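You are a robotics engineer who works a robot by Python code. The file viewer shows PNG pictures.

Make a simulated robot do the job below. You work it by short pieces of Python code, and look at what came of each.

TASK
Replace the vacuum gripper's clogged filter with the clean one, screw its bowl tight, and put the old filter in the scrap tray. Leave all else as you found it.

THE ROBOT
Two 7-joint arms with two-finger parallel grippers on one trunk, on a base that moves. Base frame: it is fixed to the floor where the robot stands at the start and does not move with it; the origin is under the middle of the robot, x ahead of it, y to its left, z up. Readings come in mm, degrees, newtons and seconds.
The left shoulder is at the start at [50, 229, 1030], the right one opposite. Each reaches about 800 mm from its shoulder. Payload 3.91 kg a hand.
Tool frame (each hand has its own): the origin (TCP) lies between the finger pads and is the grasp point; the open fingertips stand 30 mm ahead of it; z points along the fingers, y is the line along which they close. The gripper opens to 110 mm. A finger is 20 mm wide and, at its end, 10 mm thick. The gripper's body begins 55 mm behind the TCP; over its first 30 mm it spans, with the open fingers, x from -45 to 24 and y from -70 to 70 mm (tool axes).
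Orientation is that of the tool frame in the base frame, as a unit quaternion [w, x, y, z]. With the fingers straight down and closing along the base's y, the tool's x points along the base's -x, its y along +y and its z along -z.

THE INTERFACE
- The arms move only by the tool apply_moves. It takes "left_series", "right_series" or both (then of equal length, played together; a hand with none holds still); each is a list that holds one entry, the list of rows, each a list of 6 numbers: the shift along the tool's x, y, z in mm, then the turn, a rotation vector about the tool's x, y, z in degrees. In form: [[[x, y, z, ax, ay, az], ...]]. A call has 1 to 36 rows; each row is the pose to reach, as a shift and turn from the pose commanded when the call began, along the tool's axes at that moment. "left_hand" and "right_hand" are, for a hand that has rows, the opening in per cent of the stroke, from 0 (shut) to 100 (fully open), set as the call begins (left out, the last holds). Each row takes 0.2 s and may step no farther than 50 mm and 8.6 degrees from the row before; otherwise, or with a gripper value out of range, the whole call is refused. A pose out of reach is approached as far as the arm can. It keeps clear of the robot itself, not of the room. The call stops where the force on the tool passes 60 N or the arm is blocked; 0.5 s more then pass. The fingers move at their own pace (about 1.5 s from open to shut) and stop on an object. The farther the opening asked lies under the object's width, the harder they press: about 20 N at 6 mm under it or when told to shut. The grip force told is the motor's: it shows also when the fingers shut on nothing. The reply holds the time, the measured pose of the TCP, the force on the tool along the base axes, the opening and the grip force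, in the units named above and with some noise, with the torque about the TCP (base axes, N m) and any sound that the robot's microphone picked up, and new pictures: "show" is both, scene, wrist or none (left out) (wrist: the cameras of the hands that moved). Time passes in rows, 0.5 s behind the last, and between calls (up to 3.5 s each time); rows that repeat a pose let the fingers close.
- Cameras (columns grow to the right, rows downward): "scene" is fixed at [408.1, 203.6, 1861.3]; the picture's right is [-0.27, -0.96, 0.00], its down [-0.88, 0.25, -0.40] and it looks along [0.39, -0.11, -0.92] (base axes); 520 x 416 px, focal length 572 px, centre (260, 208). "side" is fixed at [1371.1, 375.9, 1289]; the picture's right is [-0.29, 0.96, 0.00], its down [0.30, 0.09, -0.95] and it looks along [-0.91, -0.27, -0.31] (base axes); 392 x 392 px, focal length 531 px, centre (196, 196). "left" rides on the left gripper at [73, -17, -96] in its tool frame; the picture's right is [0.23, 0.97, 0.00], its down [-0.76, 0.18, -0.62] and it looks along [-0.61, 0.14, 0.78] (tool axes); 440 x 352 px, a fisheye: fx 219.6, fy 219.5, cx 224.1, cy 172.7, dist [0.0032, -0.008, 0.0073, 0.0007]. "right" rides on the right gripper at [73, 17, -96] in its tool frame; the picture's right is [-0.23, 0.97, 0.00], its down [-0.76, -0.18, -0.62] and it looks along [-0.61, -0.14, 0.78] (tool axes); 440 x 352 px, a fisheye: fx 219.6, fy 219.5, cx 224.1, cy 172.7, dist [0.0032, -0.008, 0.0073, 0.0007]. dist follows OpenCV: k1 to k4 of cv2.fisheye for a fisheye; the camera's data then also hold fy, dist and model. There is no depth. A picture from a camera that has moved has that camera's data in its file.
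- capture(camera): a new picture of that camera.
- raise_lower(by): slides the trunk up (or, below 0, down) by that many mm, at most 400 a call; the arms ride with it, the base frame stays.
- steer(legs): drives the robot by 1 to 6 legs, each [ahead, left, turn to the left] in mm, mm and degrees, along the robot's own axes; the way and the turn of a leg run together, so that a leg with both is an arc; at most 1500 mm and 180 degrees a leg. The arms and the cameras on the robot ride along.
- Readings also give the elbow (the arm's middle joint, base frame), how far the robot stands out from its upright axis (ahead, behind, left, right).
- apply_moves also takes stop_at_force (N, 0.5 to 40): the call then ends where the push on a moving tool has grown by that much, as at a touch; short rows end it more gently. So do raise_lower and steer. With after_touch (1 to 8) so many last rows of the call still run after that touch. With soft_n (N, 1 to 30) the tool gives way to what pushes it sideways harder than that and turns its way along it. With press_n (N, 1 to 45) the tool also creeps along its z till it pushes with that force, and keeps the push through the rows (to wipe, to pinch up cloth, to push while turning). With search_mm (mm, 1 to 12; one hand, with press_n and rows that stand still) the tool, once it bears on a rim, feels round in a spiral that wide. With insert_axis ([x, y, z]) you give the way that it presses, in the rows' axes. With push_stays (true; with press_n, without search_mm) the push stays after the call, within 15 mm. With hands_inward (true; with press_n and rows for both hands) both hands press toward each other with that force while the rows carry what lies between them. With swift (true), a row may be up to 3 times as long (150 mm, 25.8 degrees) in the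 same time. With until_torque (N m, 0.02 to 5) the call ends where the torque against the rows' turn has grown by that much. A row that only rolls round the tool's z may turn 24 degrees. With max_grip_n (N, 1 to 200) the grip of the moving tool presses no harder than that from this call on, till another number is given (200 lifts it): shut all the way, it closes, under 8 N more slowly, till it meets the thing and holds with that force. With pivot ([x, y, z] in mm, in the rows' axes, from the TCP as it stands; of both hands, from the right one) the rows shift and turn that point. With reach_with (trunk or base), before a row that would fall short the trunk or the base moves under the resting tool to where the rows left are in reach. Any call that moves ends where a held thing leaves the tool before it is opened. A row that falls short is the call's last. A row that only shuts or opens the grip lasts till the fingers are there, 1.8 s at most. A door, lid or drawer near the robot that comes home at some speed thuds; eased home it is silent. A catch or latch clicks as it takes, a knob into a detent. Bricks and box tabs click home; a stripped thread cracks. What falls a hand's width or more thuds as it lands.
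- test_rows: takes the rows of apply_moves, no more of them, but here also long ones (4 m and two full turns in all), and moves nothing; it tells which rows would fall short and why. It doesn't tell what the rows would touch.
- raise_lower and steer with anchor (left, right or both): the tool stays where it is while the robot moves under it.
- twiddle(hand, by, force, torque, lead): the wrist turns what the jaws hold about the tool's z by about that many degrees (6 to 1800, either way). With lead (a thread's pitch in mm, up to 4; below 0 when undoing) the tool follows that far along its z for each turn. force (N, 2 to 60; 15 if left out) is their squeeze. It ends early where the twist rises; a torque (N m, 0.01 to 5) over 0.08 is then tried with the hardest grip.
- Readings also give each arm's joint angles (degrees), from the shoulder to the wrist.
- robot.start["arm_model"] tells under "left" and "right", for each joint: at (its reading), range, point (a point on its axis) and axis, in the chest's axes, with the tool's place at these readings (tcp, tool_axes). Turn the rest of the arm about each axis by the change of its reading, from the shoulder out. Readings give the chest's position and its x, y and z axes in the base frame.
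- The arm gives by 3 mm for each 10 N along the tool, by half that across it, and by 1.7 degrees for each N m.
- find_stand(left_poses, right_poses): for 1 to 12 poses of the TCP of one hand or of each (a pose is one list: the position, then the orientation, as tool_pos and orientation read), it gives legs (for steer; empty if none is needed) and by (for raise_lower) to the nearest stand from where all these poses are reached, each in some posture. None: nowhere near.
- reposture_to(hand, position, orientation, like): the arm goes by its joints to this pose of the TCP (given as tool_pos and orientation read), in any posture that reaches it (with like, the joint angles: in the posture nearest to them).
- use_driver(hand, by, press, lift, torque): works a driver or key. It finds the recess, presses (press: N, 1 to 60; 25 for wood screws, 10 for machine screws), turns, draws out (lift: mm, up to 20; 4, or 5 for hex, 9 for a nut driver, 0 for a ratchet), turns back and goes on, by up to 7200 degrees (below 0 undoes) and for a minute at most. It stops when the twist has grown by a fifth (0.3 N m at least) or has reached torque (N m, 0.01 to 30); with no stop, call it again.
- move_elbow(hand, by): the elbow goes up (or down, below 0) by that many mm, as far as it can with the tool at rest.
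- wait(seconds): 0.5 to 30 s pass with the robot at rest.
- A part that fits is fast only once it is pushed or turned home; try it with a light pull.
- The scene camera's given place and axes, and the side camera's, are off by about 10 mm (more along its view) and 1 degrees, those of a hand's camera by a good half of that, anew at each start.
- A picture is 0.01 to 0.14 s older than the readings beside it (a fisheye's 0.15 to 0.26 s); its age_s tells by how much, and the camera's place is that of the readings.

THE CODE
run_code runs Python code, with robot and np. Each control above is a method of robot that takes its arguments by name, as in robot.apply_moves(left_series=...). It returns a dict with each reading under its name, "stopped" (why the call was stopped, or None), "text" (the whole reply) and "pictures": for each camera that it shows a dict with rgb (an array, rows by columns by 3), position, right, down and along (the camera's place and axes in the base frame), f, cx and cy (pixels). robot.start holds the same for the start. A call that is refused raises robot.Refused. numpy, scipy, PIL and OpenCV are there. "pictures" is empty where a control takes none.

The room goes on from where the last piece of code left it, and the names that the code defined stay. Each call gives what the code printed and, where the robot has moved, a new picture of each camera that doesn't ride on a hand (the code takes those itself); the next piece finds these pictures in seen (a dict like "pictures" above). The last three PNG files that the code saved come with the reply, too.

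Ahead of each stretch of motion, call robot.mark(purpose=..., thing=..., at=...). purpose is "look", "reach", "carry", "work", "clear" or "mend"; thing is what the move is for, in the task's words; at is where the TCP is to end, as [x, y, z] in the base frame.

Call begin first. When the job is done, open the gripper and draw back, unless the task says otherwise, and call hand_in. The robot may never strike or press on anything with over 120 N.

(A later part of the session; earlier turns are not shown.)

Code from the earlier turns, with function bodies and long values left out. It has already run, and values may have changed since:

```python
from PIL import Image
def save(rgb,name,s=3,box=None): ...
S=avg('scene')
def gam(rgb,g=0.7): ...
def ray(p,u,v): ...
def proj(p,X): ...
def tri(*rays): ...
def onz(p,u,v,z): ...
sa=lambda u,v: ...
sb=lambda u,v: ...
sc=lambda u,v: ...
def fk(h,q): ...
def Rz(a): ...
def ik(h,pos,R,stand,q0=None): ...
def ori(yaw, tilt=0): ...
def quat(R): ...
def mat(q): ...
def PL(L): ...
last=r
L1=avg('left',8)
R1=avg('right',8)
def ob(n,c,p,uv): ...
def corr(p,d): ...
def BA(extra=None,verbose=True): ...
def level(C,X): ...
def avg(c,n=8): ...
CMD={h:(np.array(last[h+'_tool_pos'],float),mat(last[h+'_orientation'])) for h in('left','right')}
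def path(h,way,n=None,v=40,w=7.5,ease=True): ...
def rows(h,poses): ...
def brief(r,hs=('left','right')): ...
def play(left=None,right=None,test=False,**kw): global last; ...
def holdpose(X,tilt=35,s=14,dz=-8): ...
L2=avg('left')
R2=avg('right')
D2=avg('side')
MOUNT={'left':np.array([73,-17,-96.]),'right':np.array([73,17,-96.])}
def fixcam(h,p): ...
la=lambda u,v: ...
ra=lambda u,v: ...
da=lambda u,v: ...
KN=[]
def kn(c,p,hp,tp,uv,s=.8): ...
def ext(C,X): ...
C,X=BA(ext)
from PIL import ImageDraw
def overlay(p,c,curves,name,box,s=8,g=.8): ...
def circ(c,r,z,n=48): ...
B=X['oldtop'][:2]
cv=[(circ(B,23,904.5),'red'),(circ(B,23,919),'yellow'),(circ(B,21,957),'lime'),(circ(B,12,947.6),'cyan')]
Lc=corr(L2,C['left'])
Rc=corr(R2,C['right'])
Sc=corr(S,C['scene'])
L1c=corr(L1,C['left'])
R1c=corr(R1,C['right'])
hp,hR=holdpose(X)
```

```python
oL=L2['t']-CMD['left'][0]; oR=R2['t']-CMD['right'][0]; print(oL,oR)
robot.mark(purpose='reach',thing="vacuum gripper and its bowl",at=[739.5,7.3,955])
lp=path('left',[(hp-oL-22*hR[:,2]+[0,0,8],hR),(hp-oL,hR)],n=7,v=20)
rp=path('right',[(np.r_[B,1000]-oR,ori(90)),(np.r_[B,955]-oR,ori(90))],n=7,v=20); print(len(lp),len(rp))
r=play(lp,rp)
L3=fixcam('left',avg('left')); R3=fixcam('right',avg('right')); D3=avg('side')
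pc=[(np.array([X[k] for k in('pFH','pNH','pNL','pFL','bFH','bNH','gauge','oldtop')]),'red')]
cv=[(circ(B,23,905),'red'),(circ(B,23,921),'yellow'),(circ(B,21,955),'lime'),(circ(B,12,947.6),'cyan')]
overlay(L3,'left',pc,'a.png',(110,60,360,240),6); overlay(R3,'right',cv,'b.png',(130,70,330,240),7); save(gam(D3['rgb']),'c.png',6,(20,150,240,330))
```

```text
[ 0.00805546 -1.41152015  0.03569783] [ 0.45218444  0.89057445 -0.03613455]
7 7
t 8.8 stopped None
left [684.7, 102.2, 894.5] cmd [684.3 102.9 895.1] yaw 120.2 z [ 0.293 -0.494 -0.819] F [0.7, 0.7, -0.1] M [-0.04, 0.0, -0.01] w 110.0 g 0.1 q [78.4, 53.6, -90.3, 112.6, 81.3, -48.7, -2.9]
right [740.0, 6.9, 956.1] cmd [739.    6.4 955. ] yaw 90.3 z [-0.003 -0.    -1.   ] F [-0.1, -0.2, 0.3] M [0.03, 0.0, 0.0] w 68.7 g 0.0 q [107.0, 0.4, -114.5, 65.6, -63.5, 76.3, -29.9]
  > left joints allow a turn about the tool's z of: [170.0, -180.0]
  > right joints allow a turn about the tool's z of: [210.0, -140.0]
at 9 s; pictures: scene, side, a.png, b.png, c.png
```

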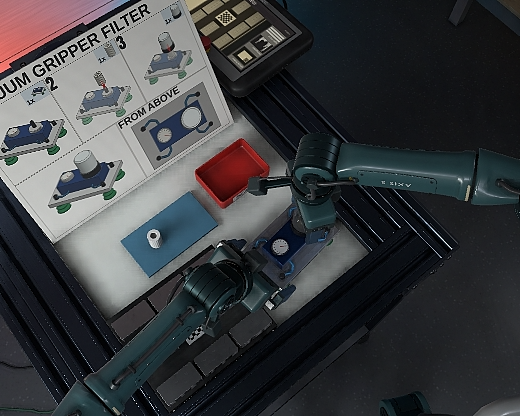

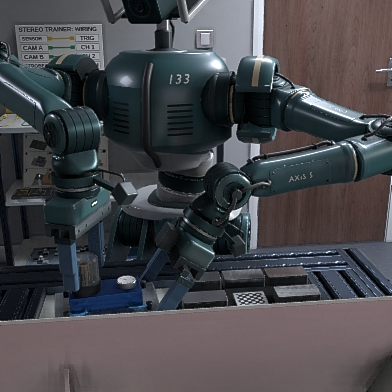

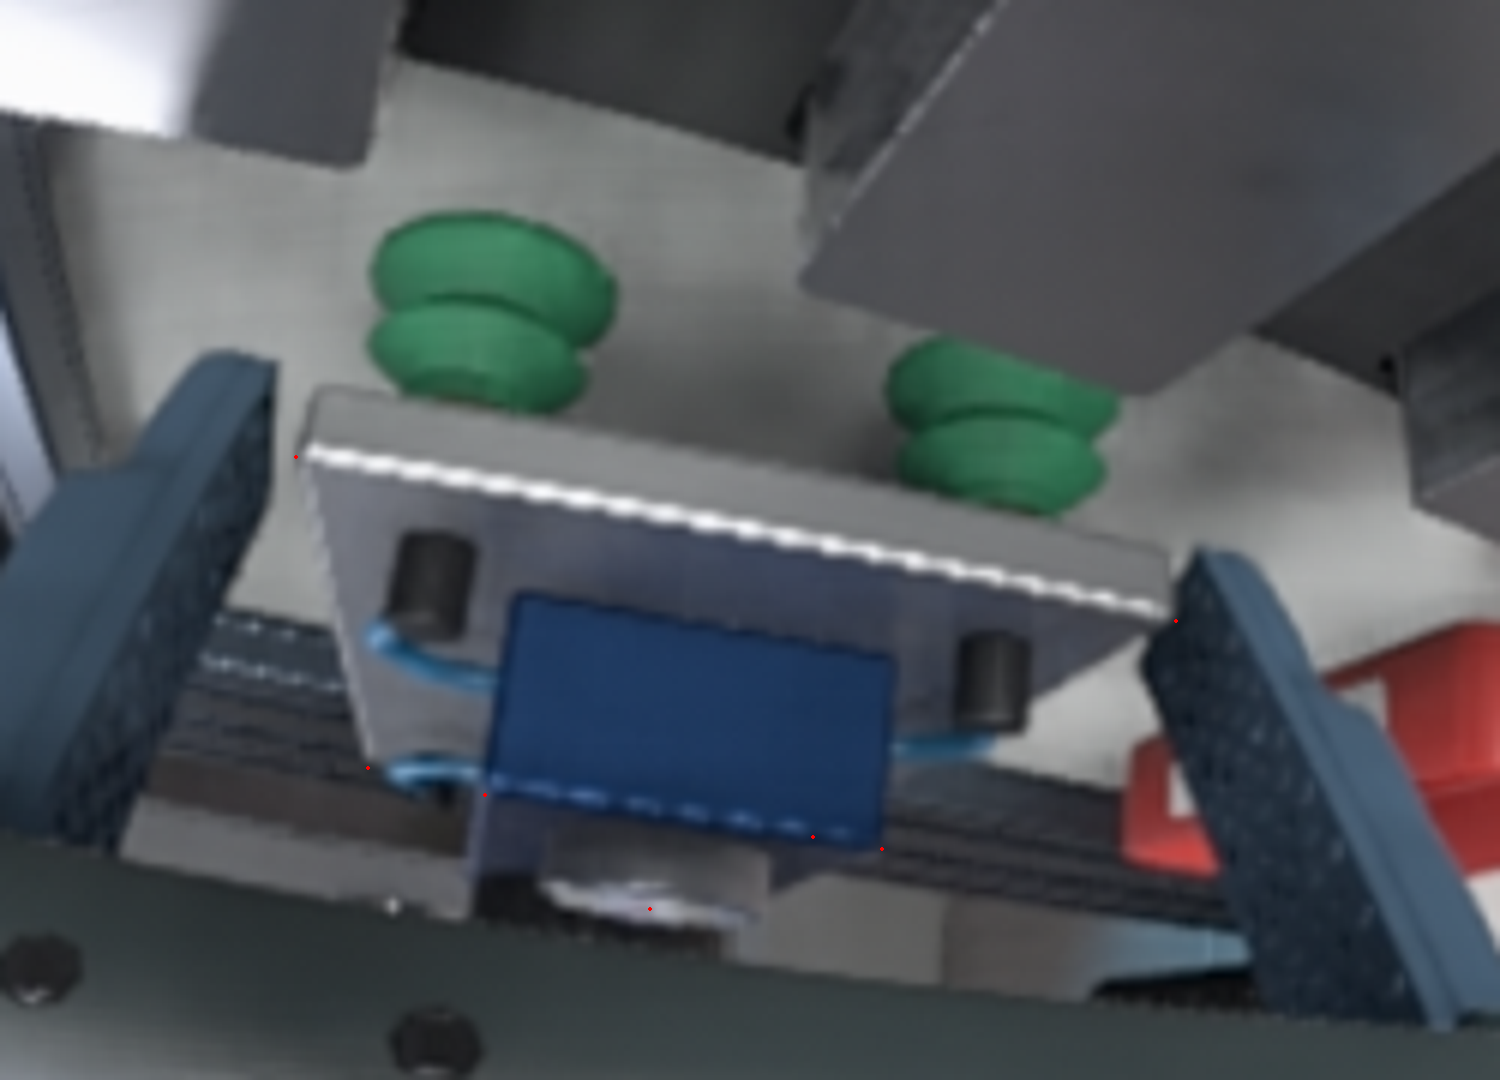

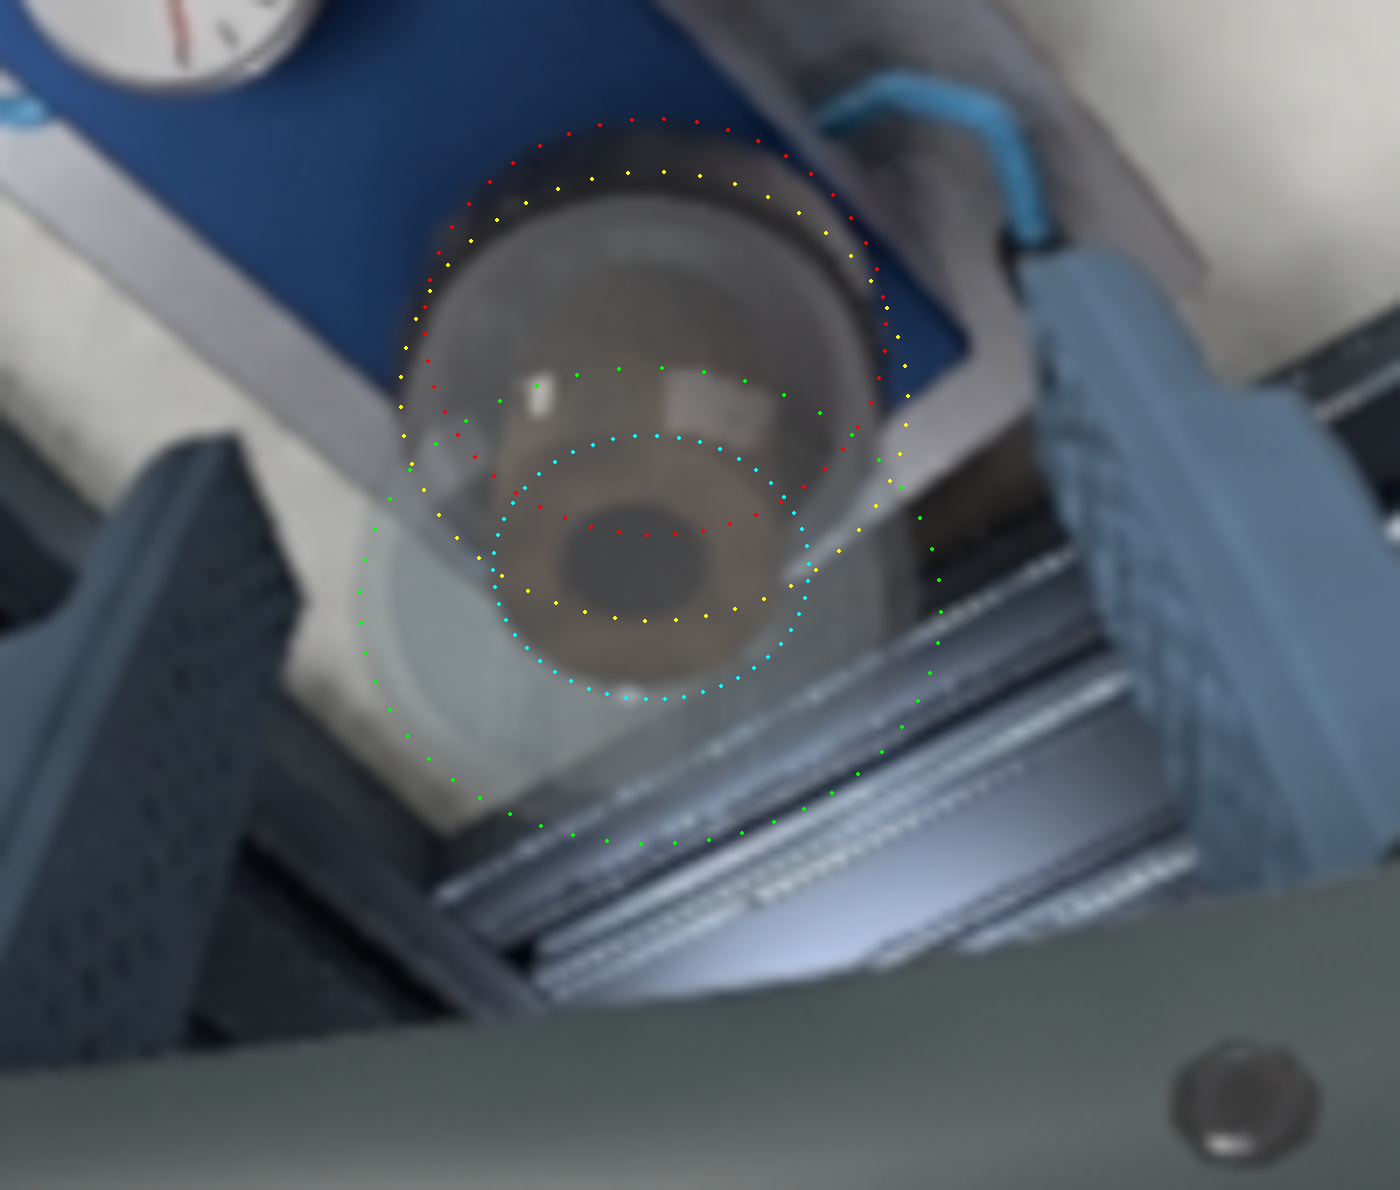

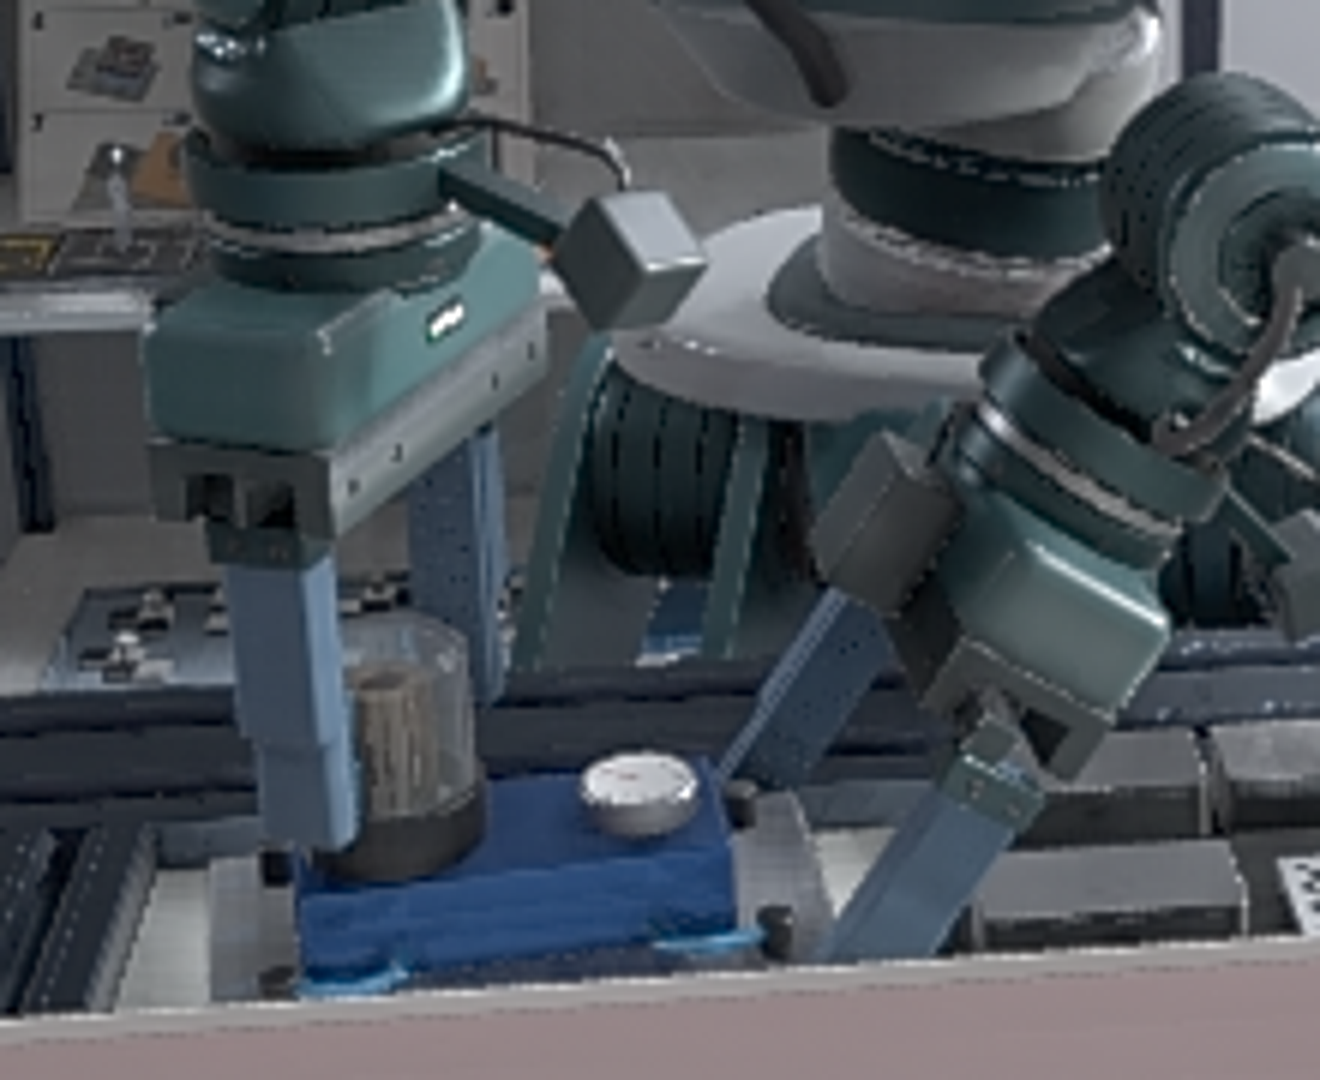

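```python
robot.mark(purpose='reach',thing="vacuum gripper's plate, to steady it",at=[684.3,102,895])
pR=(CMD['right'][0]+[-0.9,0.3,0],CMD['right'][1])
r=play([CMD['left']]*4,[pR]*4,left_hand=0)
L4=fixcam('left',avg('left')); R4=fixcam('right',avg('right'))
overlay(L4,'left',pc,'a.png',(110,60,360,240),5); overlay(R4,'right',cv,'b.png',(130,70,330,240),7)
```

```text
t 10.0 stopped None
left [684.4, 102.1, 894.5] cmd [684.3 102.9 895.1] yaw 120.0 z [ 0.291 -0.496 -0.818] F [-0.1, 0.0, -0.3] M [-0.03, 0.02, 0.0] w 100.0 g 20.1 q [78.3, 53.6, -90.3, 112.7, 81.3, -48.7, -2.9]
right [739.8, 6.8, 957.0] cmd [738.1   6.7 955. ] yaw 90.3 z [-0.003  0.003 -1.   ] F [0.9, 0.2, 0.1] M [0.03, -0.03, 0.02] w 68.7 g 0.0 q [107.1, 0.5, -114.5, 65.9, -63.6, 76.1, -29.7]
  > left joints allow a turn about the tool's z of: [170.0, -180.0]
  > right joints allow a turn about the tool's z of: [210.0, -140.0]
at 10 s; pictures: scene, side, a.png, b.png
```

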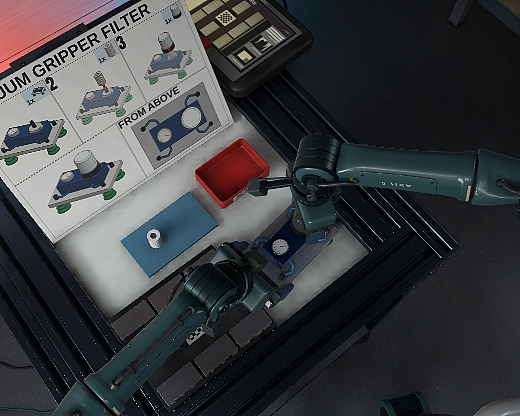

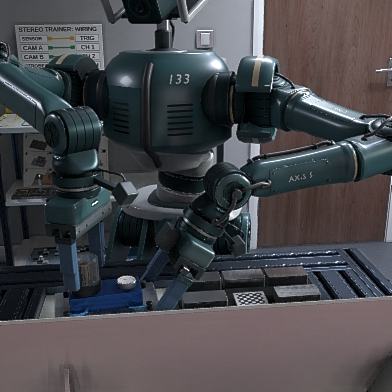

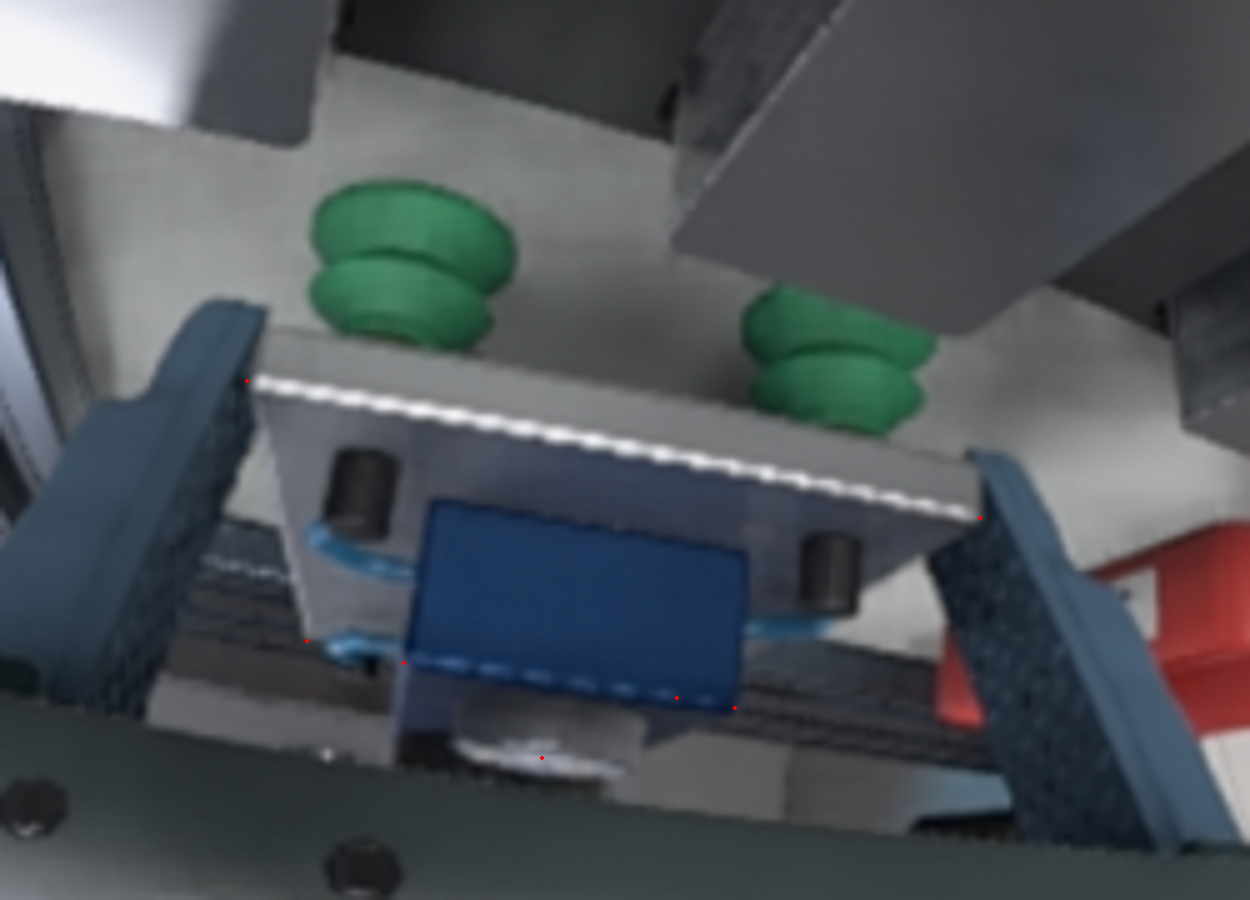

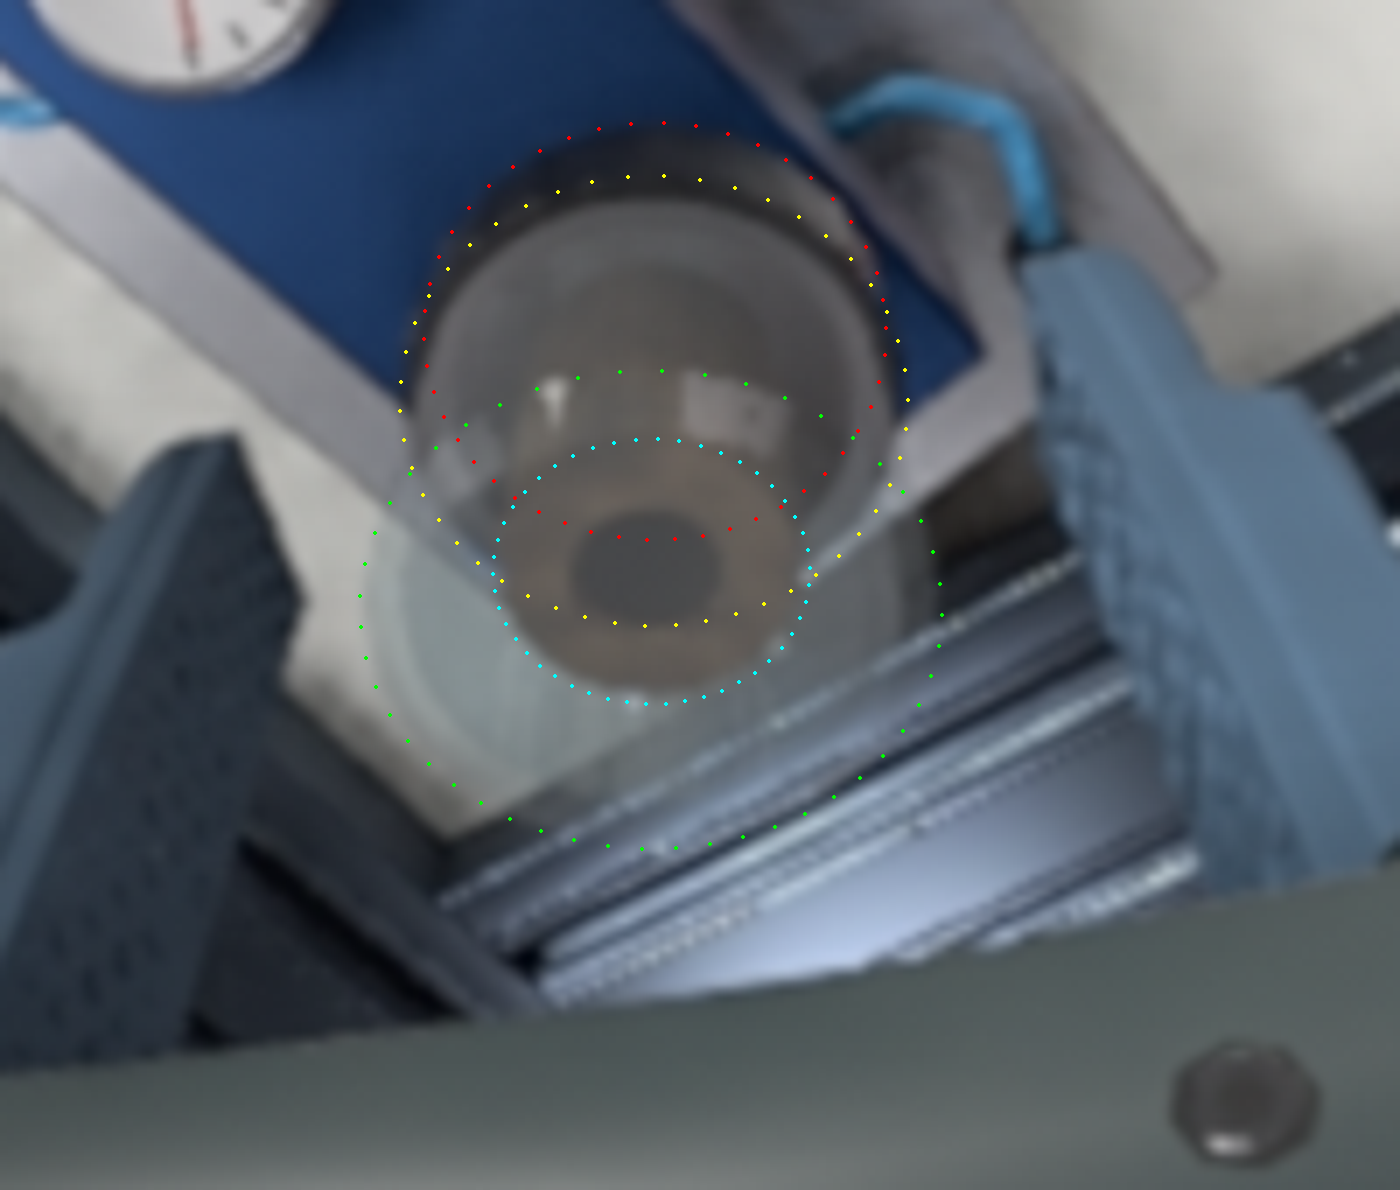

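```python
robot.mark(purpose='reach',thing="bowl",at=[739,7,955])
r=play(None,[CMD['right']]*3,right_hand=0)
R5=fixcam('right',avg('right')); overlay(R5,'right',cv,'b.png',(130,70,330,240),6)
```

```text
t 11.4 stopped None
left [684.5, 102.2, 894.5] cmd [684.3 102.9 895.1] yaw 120.0 z [ 0.294 -0.495 -0.818] F [0.1, 1.3, -0.7] M [-0.03, 0.05, -0.07] w 100.0 g 20.6 q [78.1, 53.6, -90.4, 112.5, 81.2, -48.4, -3.1]
right [739.3, 8.3, 957.1] cmd [738.1   6.7 955. ] yaw 89.8 z [-0.001  0.001 -1.   ] F [0.0, -0.5, 0.5] M [-0.01, -0.01, 0.01] w 41.2 g 20.2 q [107.4, 0.2, -115.6, 65.9, -62.7, 75.3, -29.7]
  > right joints allow a turn about the tool's z of: [210.0, -140.0]
at 11 s; pictures: scene, side, b.png
```

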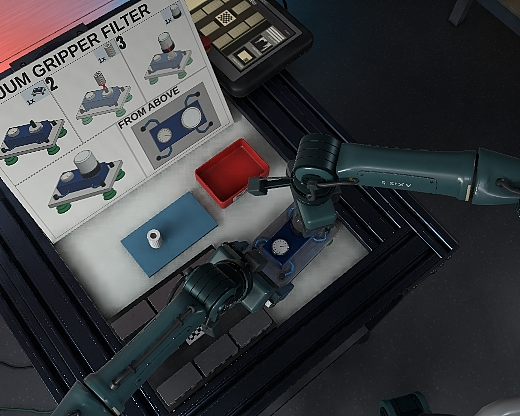

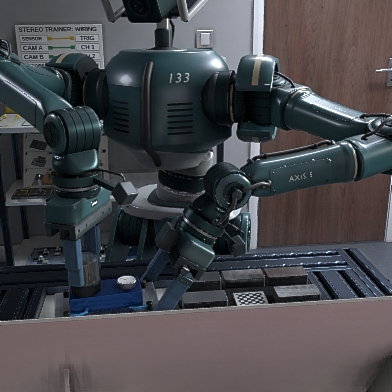

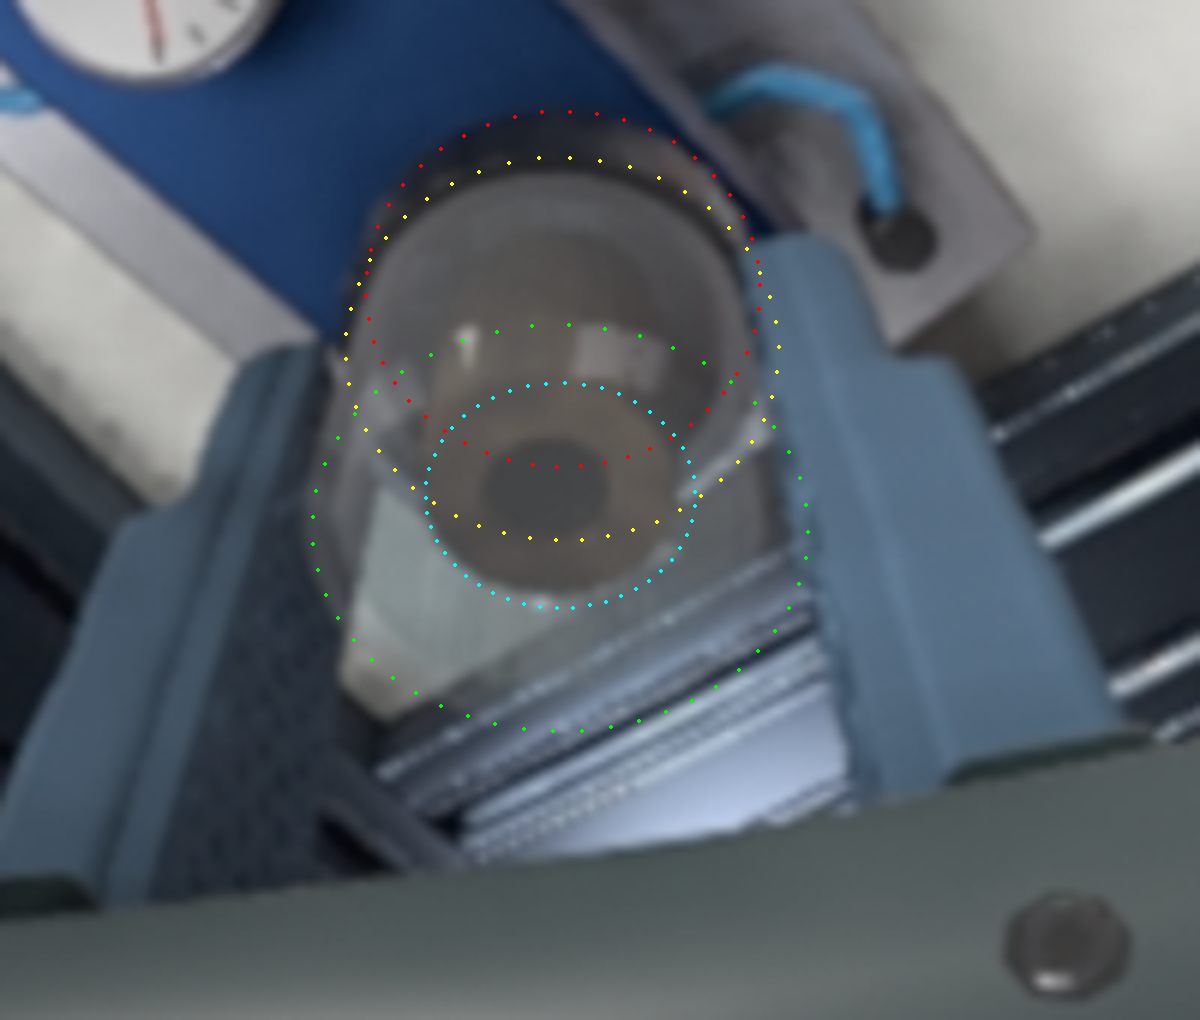

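```python
robot.mark(purpose='work',thing="bowl (unscrew)",at=[739,7,958])
seat0=CMD['right']
r=robot.twiddle(hand='right',by=-360,force=20,lead=-2); last=r
CMD['right']=(np.array(r['right_tool_pos'],float),mat(r['right_orientation'])); brief(r)
R6=fixcam('right',avg('right')); D6=avg('side')
overlay(R6,'right',cv,'b.png',(130,70,330,240),6); overlay(D6,'side',cv,'a.png',(45,230,145,320),10)
```

```text
t 50.9 stopped None
left [684.4, 102.2, 894.5] cmd [684.3 102.9 895.1] yaw 120.3 z [ 0.295 -0.494 -0.818] F [0.3, 0.5, 0.7] M [0.04, -0.01, -0.03] w 100.0 g 19.8 q [78.1, 53.6, -90.5, 112.6, 81.0, -48.4, -2.9]
right [740.1, 7.0, 956.9] cmd [740.1   7.  956.9] yaw 89.3 z [-0.008  0.    -1.   ] F [0.7, -0.5, -0.2] M [-0.01, 0.03, -0.01] w 63.4 g 0.0 q [99.4, 2.9, -101.7, 65.5, -76.2, 84.0, -26.3]
  > fingers rolled: -360.0
  > strokes: 5
at 51 s; pictures: scene, side, b.png, a.png
```

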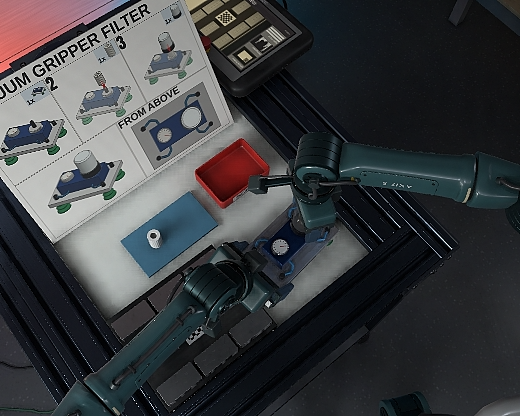

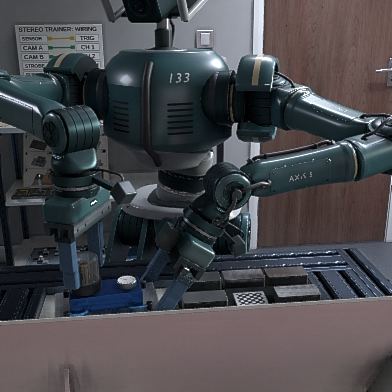

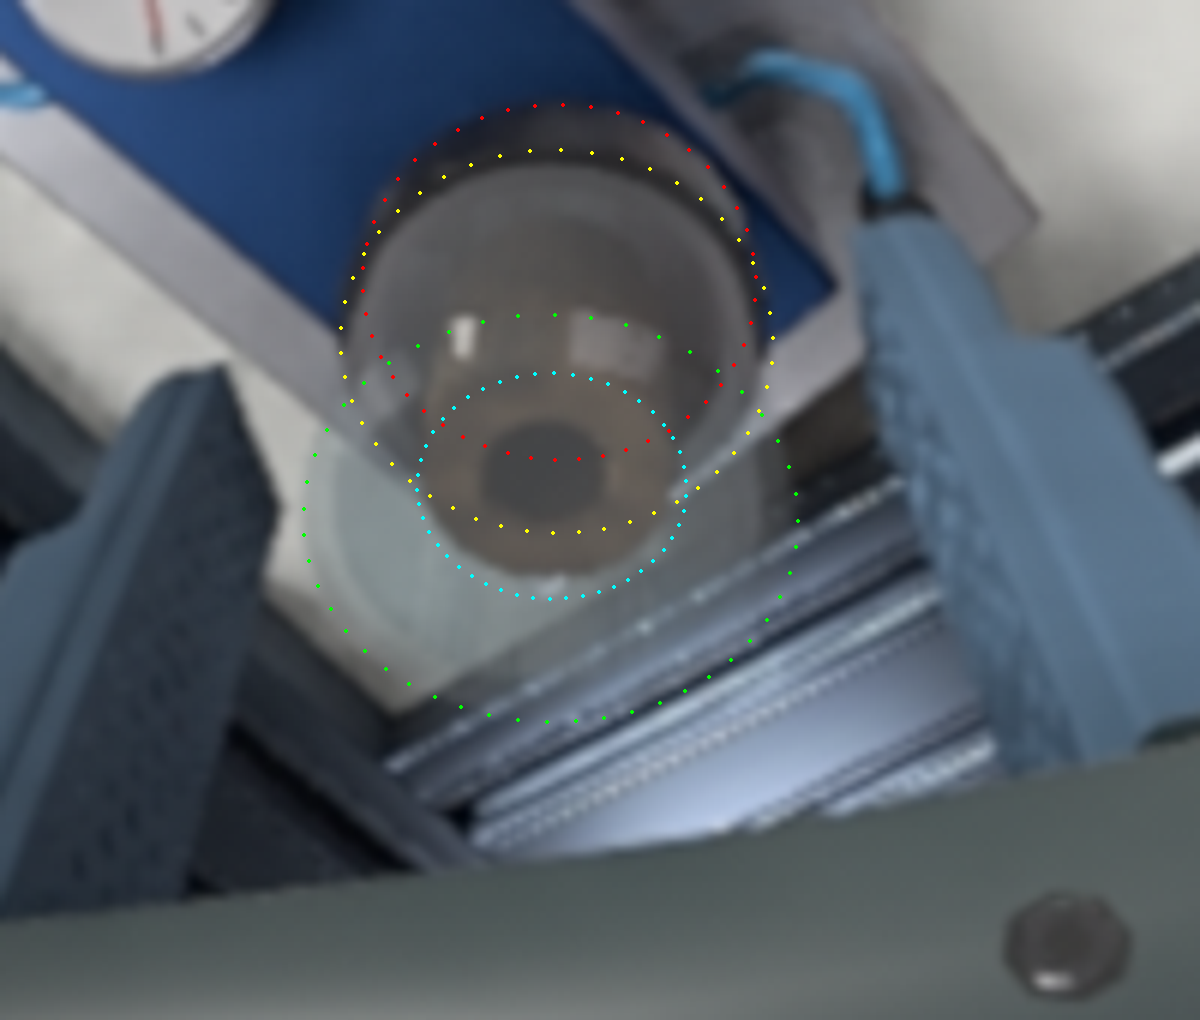

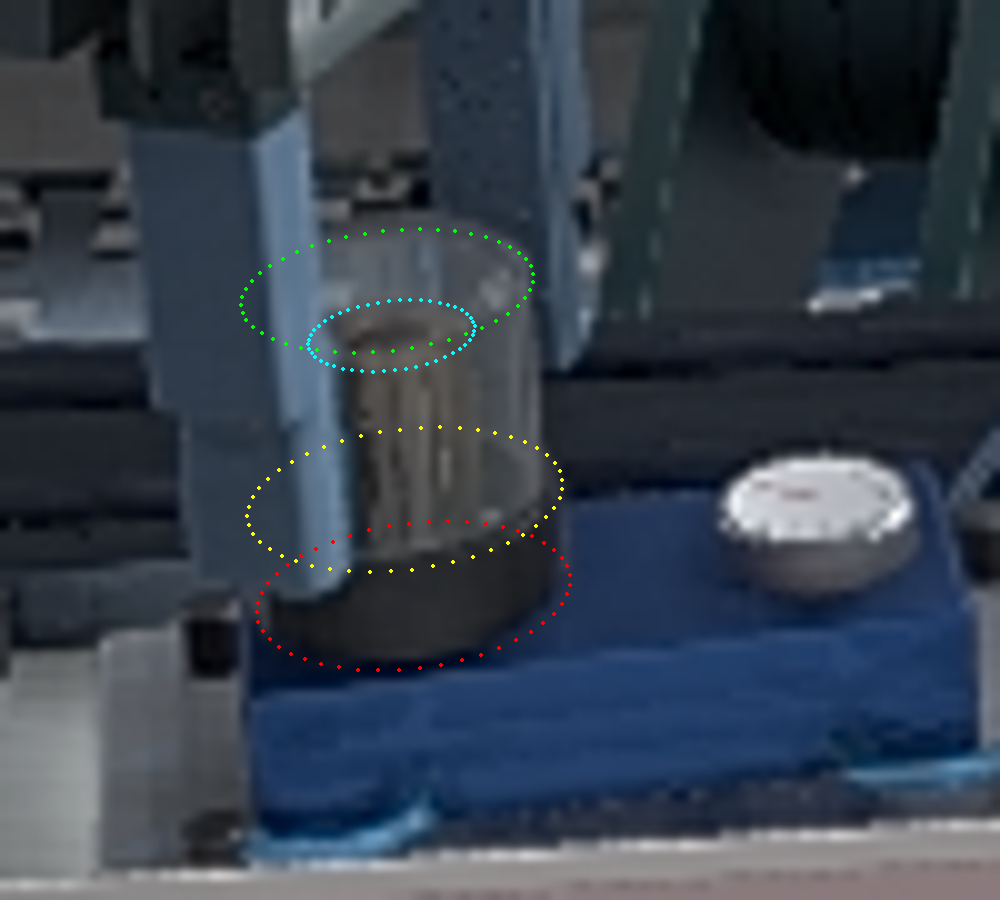

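```python
def side_by(ps,name,box,s=12,g=.6):
    ims=[Image.fromarray(gam(p['rgb'],g).astype(np.uint8)).crop(box) for p in ps]
    ims=[i.resize((i.width*s,i.height*s),Image.BICUBIC) for i in ims]
    W=Image.new('RGB',(sum(i.width for i in ims),ims[0].height)); x=0
    for i in ims: W.paste(i,(x,0)); x+=i.width
    d=ImageDraw.Draw(W)
    for y in range(0,W.height,5*s): d.line([0,y,15,y],fill='red'); d.line([W.width-15,y,W.width,y],fill='red')
    W.save(name)
side_by([D3,D6],'a.png',(65,240,115,310),14)
for p in (D3,D6): print(p['rgb'][248:300,86:90].mean((1,2)).round().astype(int))
```

```text
[20 14 17 32 54 56 67 68 70 72 69 78 70 68 62 63 64 71 64 65 64 63 63 67
 65 62 61 60 66 64 63 60 61 54 54 55 56 63 28 24 25 25 26 27 28 28 26 26
 21 32 51 51]
[21 17 21 51 53 62 67 69 70 66 69 71 66 70 62 60 63 71 67 61 63 66 67 66
 62 60 59 66 64 62 60 56 54 54 55 58 63 29 26 27 27 27 29 30 30 29 29 23
  8 34 54 52]
at 51 s; pictures: a.png
```

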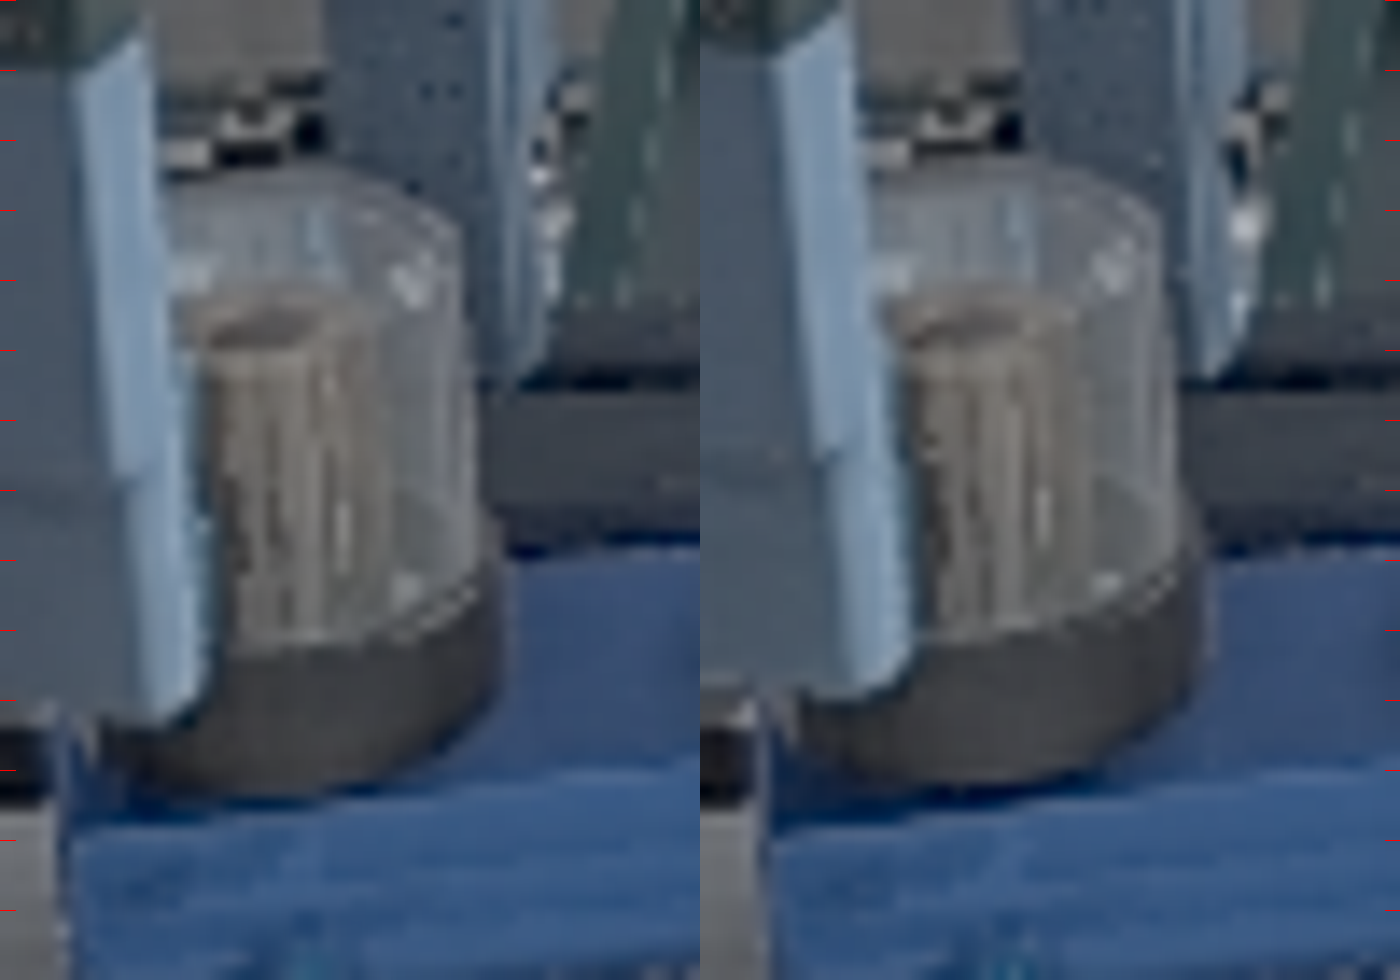

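```python
robot.mark(purpose='work',thing="bowl (unscrew)",at=[739,7,961])
r=robot.twiddle(hand='right',by=-1080,force=20,lead=-1.5); last=r
CMD['right']=(np.array(r['right_tool_pos'],float),mat(r['right_orientation'])); brief(r)
R7=fixcam('right',avg('right')); D7=avg('side')
overlay(R7,'right',cv,'b.png',(130,70,330,240),6); side_by([D3,D7],'a.png',(60,235,120,310),12)
```

```text
t 107.8 stopped it has come off its thread and is still held
left [683.4, 102.1, 895.3] cmd [684.3 102.9 895.1] yaw 120.3 z [ 0.295 -0.494 -0.818] F [-0.2, 0.7, -0.1] M [0.07, 0.02, 0.01] w 100.0 g 19.9 q [78.1, 53.7, -90.5, 112.6, 81.1, -48.5, -2.9]
right [738.2, 8.1, 965.2] cmd [738.2   8.1 965.2] yaw -150.6 z [ 0.002 -0.014 -1.   ] F [0.2, -0.7, -0.3] M [0.0, 0.03, 0.02] w 41.3 g 19.5 q [93.1, 3.3, -89.7, 65.5, -87.7, 92.3, -145.1]
  > fingers rolled: -840.0
  > strokes: 6
  > stopped: it has come off its thread and is still held
at 108 s; pictures: scene, side, b.png, a.png
```

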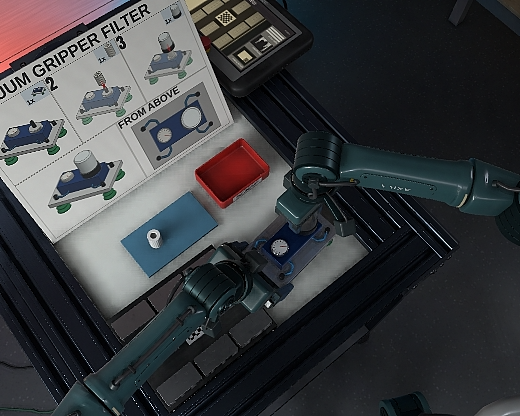

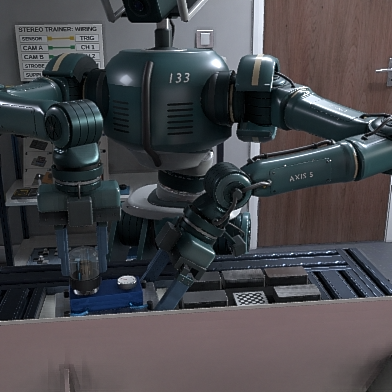

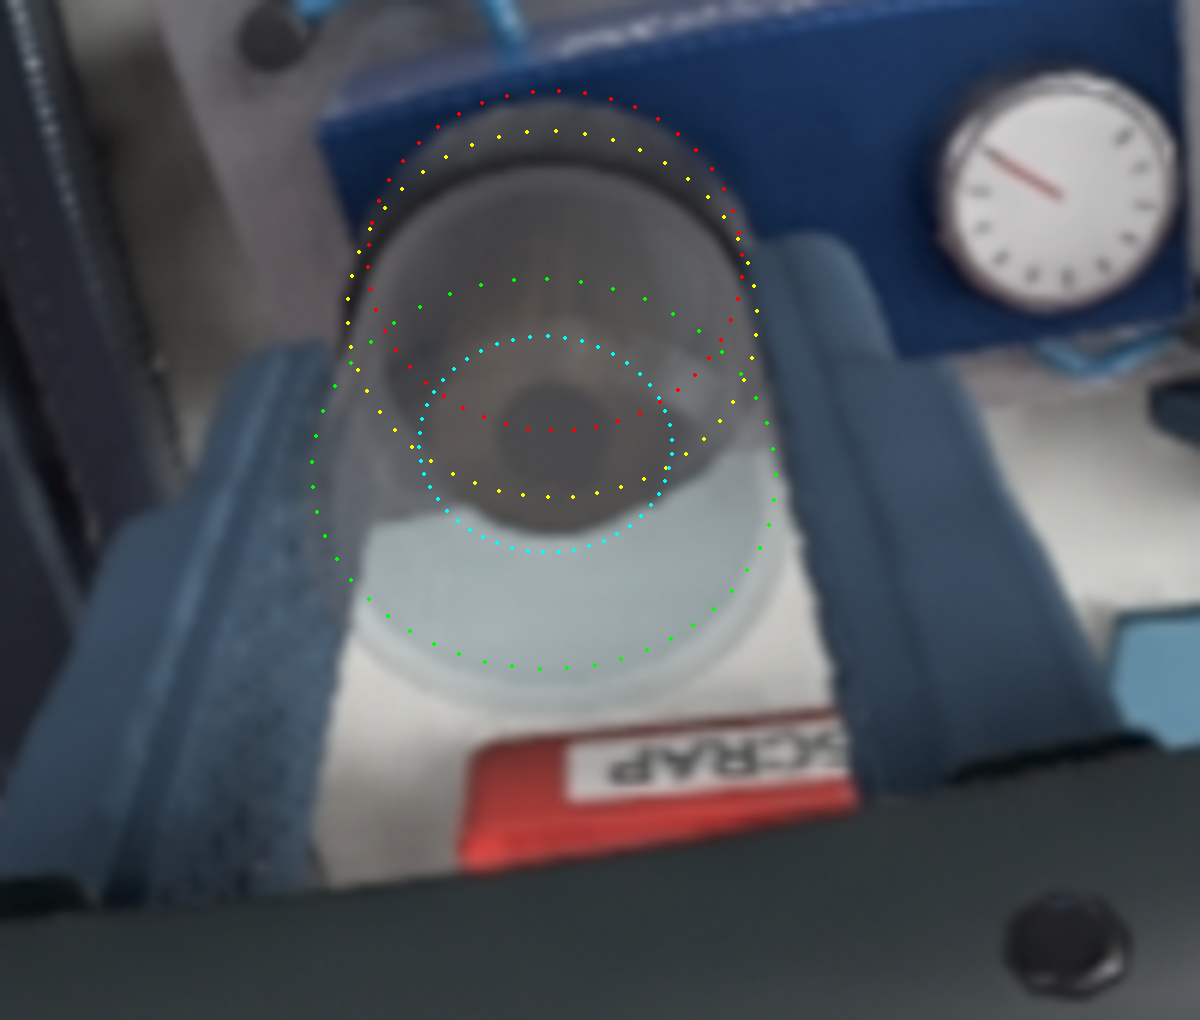

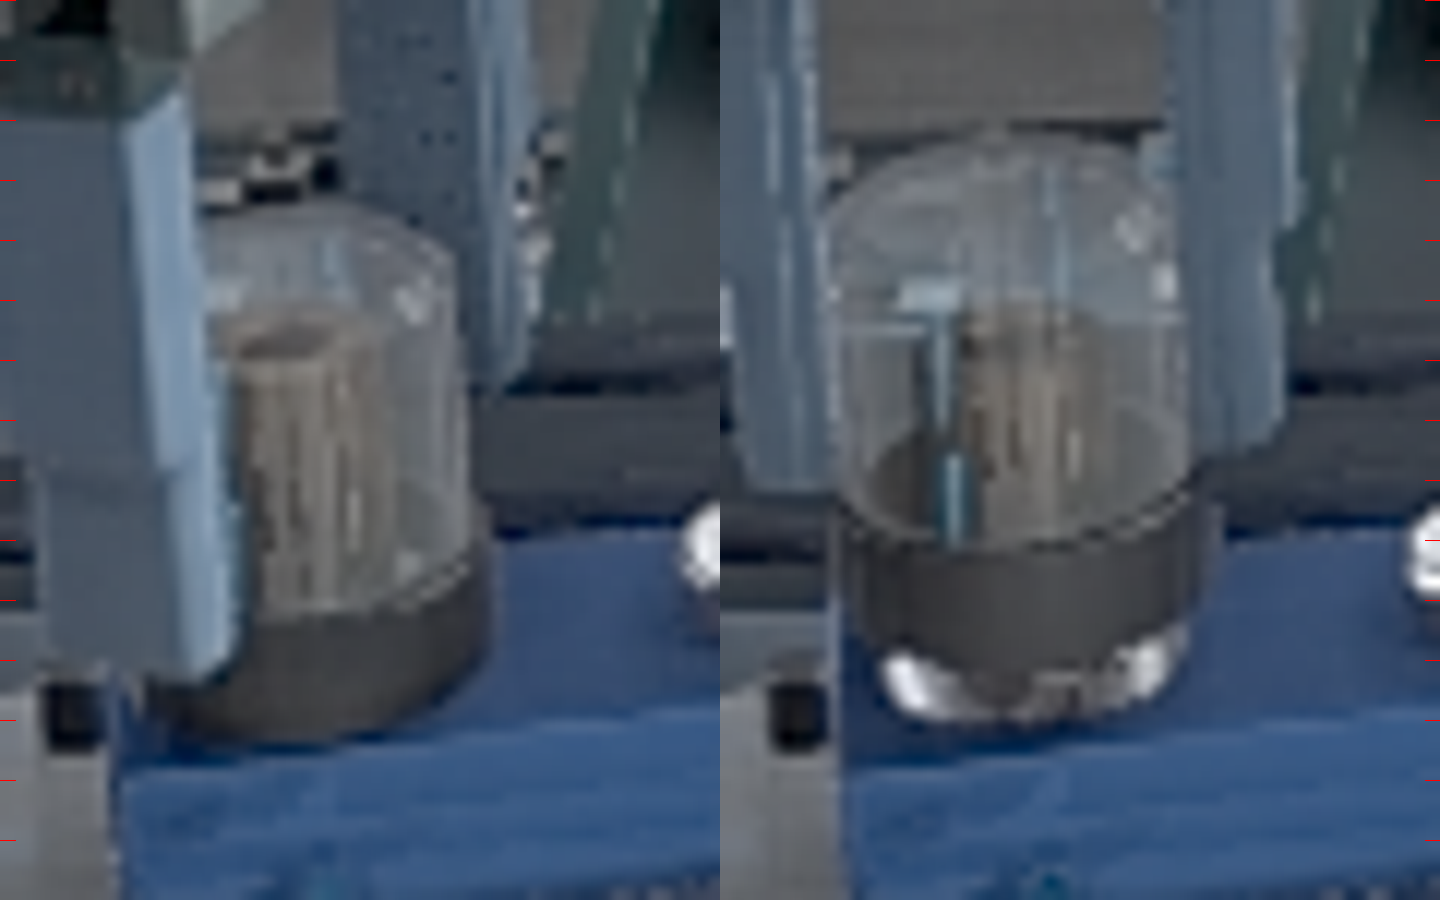

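```python
off=CMD['right']; holdcmd=CMD['left']; Ro=off[1]
def pad(ps,n,front=0,first=None): 
    ps=[first]*front+ps
    return ps+[ps[-1]]*(n-len(ps))
rp=path('right',[(off[0]+[0,0,52],Ro)],n=4,v=25)[:-1]
sv=CMD['right']; CMD['right']=rp[-1]; rp+=path('right',[(off[0]+[0,-6,66],Ro),([690,-215,1035],Ro)],v=40); CMD['right']=sv
YF=135
lp=path('left',[(holdcmd[0]-35*hR[:,2]+[0,0,10],hR),([690,85,995],ori(128,18)),([735,13,1020],ori(YF))],v=32,w=6)
lp=[CMD['left']]*4+lp
n=max(len(lp),len(rp)); lp=pad(lp,n); rp=pad(rp,n)
for a,b in zip(lp,rp): print(a[0].round(),b[0].round(),np.linalg.norm((a[0]-b[0])[:2]).round())
play(lp,rp,test=True)
```

```text
[684. 103. 895.] [738.   8. 975.] 109.0
[684. 103. 895.] [738.   8. 995.] 109.0
[684. 103. 895.] [ 738.    8. 1010.] 109.0
[684. 103. 895.] [ 738.    3. 1028.] 113.0
[681. 109. 908.] [ 731.  -31. 1032.] 148.0
[674. 120. 933.] [ 723.  -67. 1032.] 193.0
[679. 110. 951.] [ 715. -103. 1033.] 216.0
[683. 100. 969.] [ 707. -139. 1034.] 241.0
[688.  90. 986.] [ 699. -175. 1034.] 266.0
[696.  75. 998.] [ 693. -202. 1035.] 277.0
[ 709.   55. 1005.] [ 690. -215. 1035.] 271.0
[ 721.   35. 1012.] [ 690. -215. 1035.] 252.0
[ 731.   20. 1018.] [ 690. -215. 1035.] 238.0
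[ 735.   13. 1020.] [ 690. -215. 1035.] 232.0
every row is in reach
at 108 s; pictures: scene, side
```

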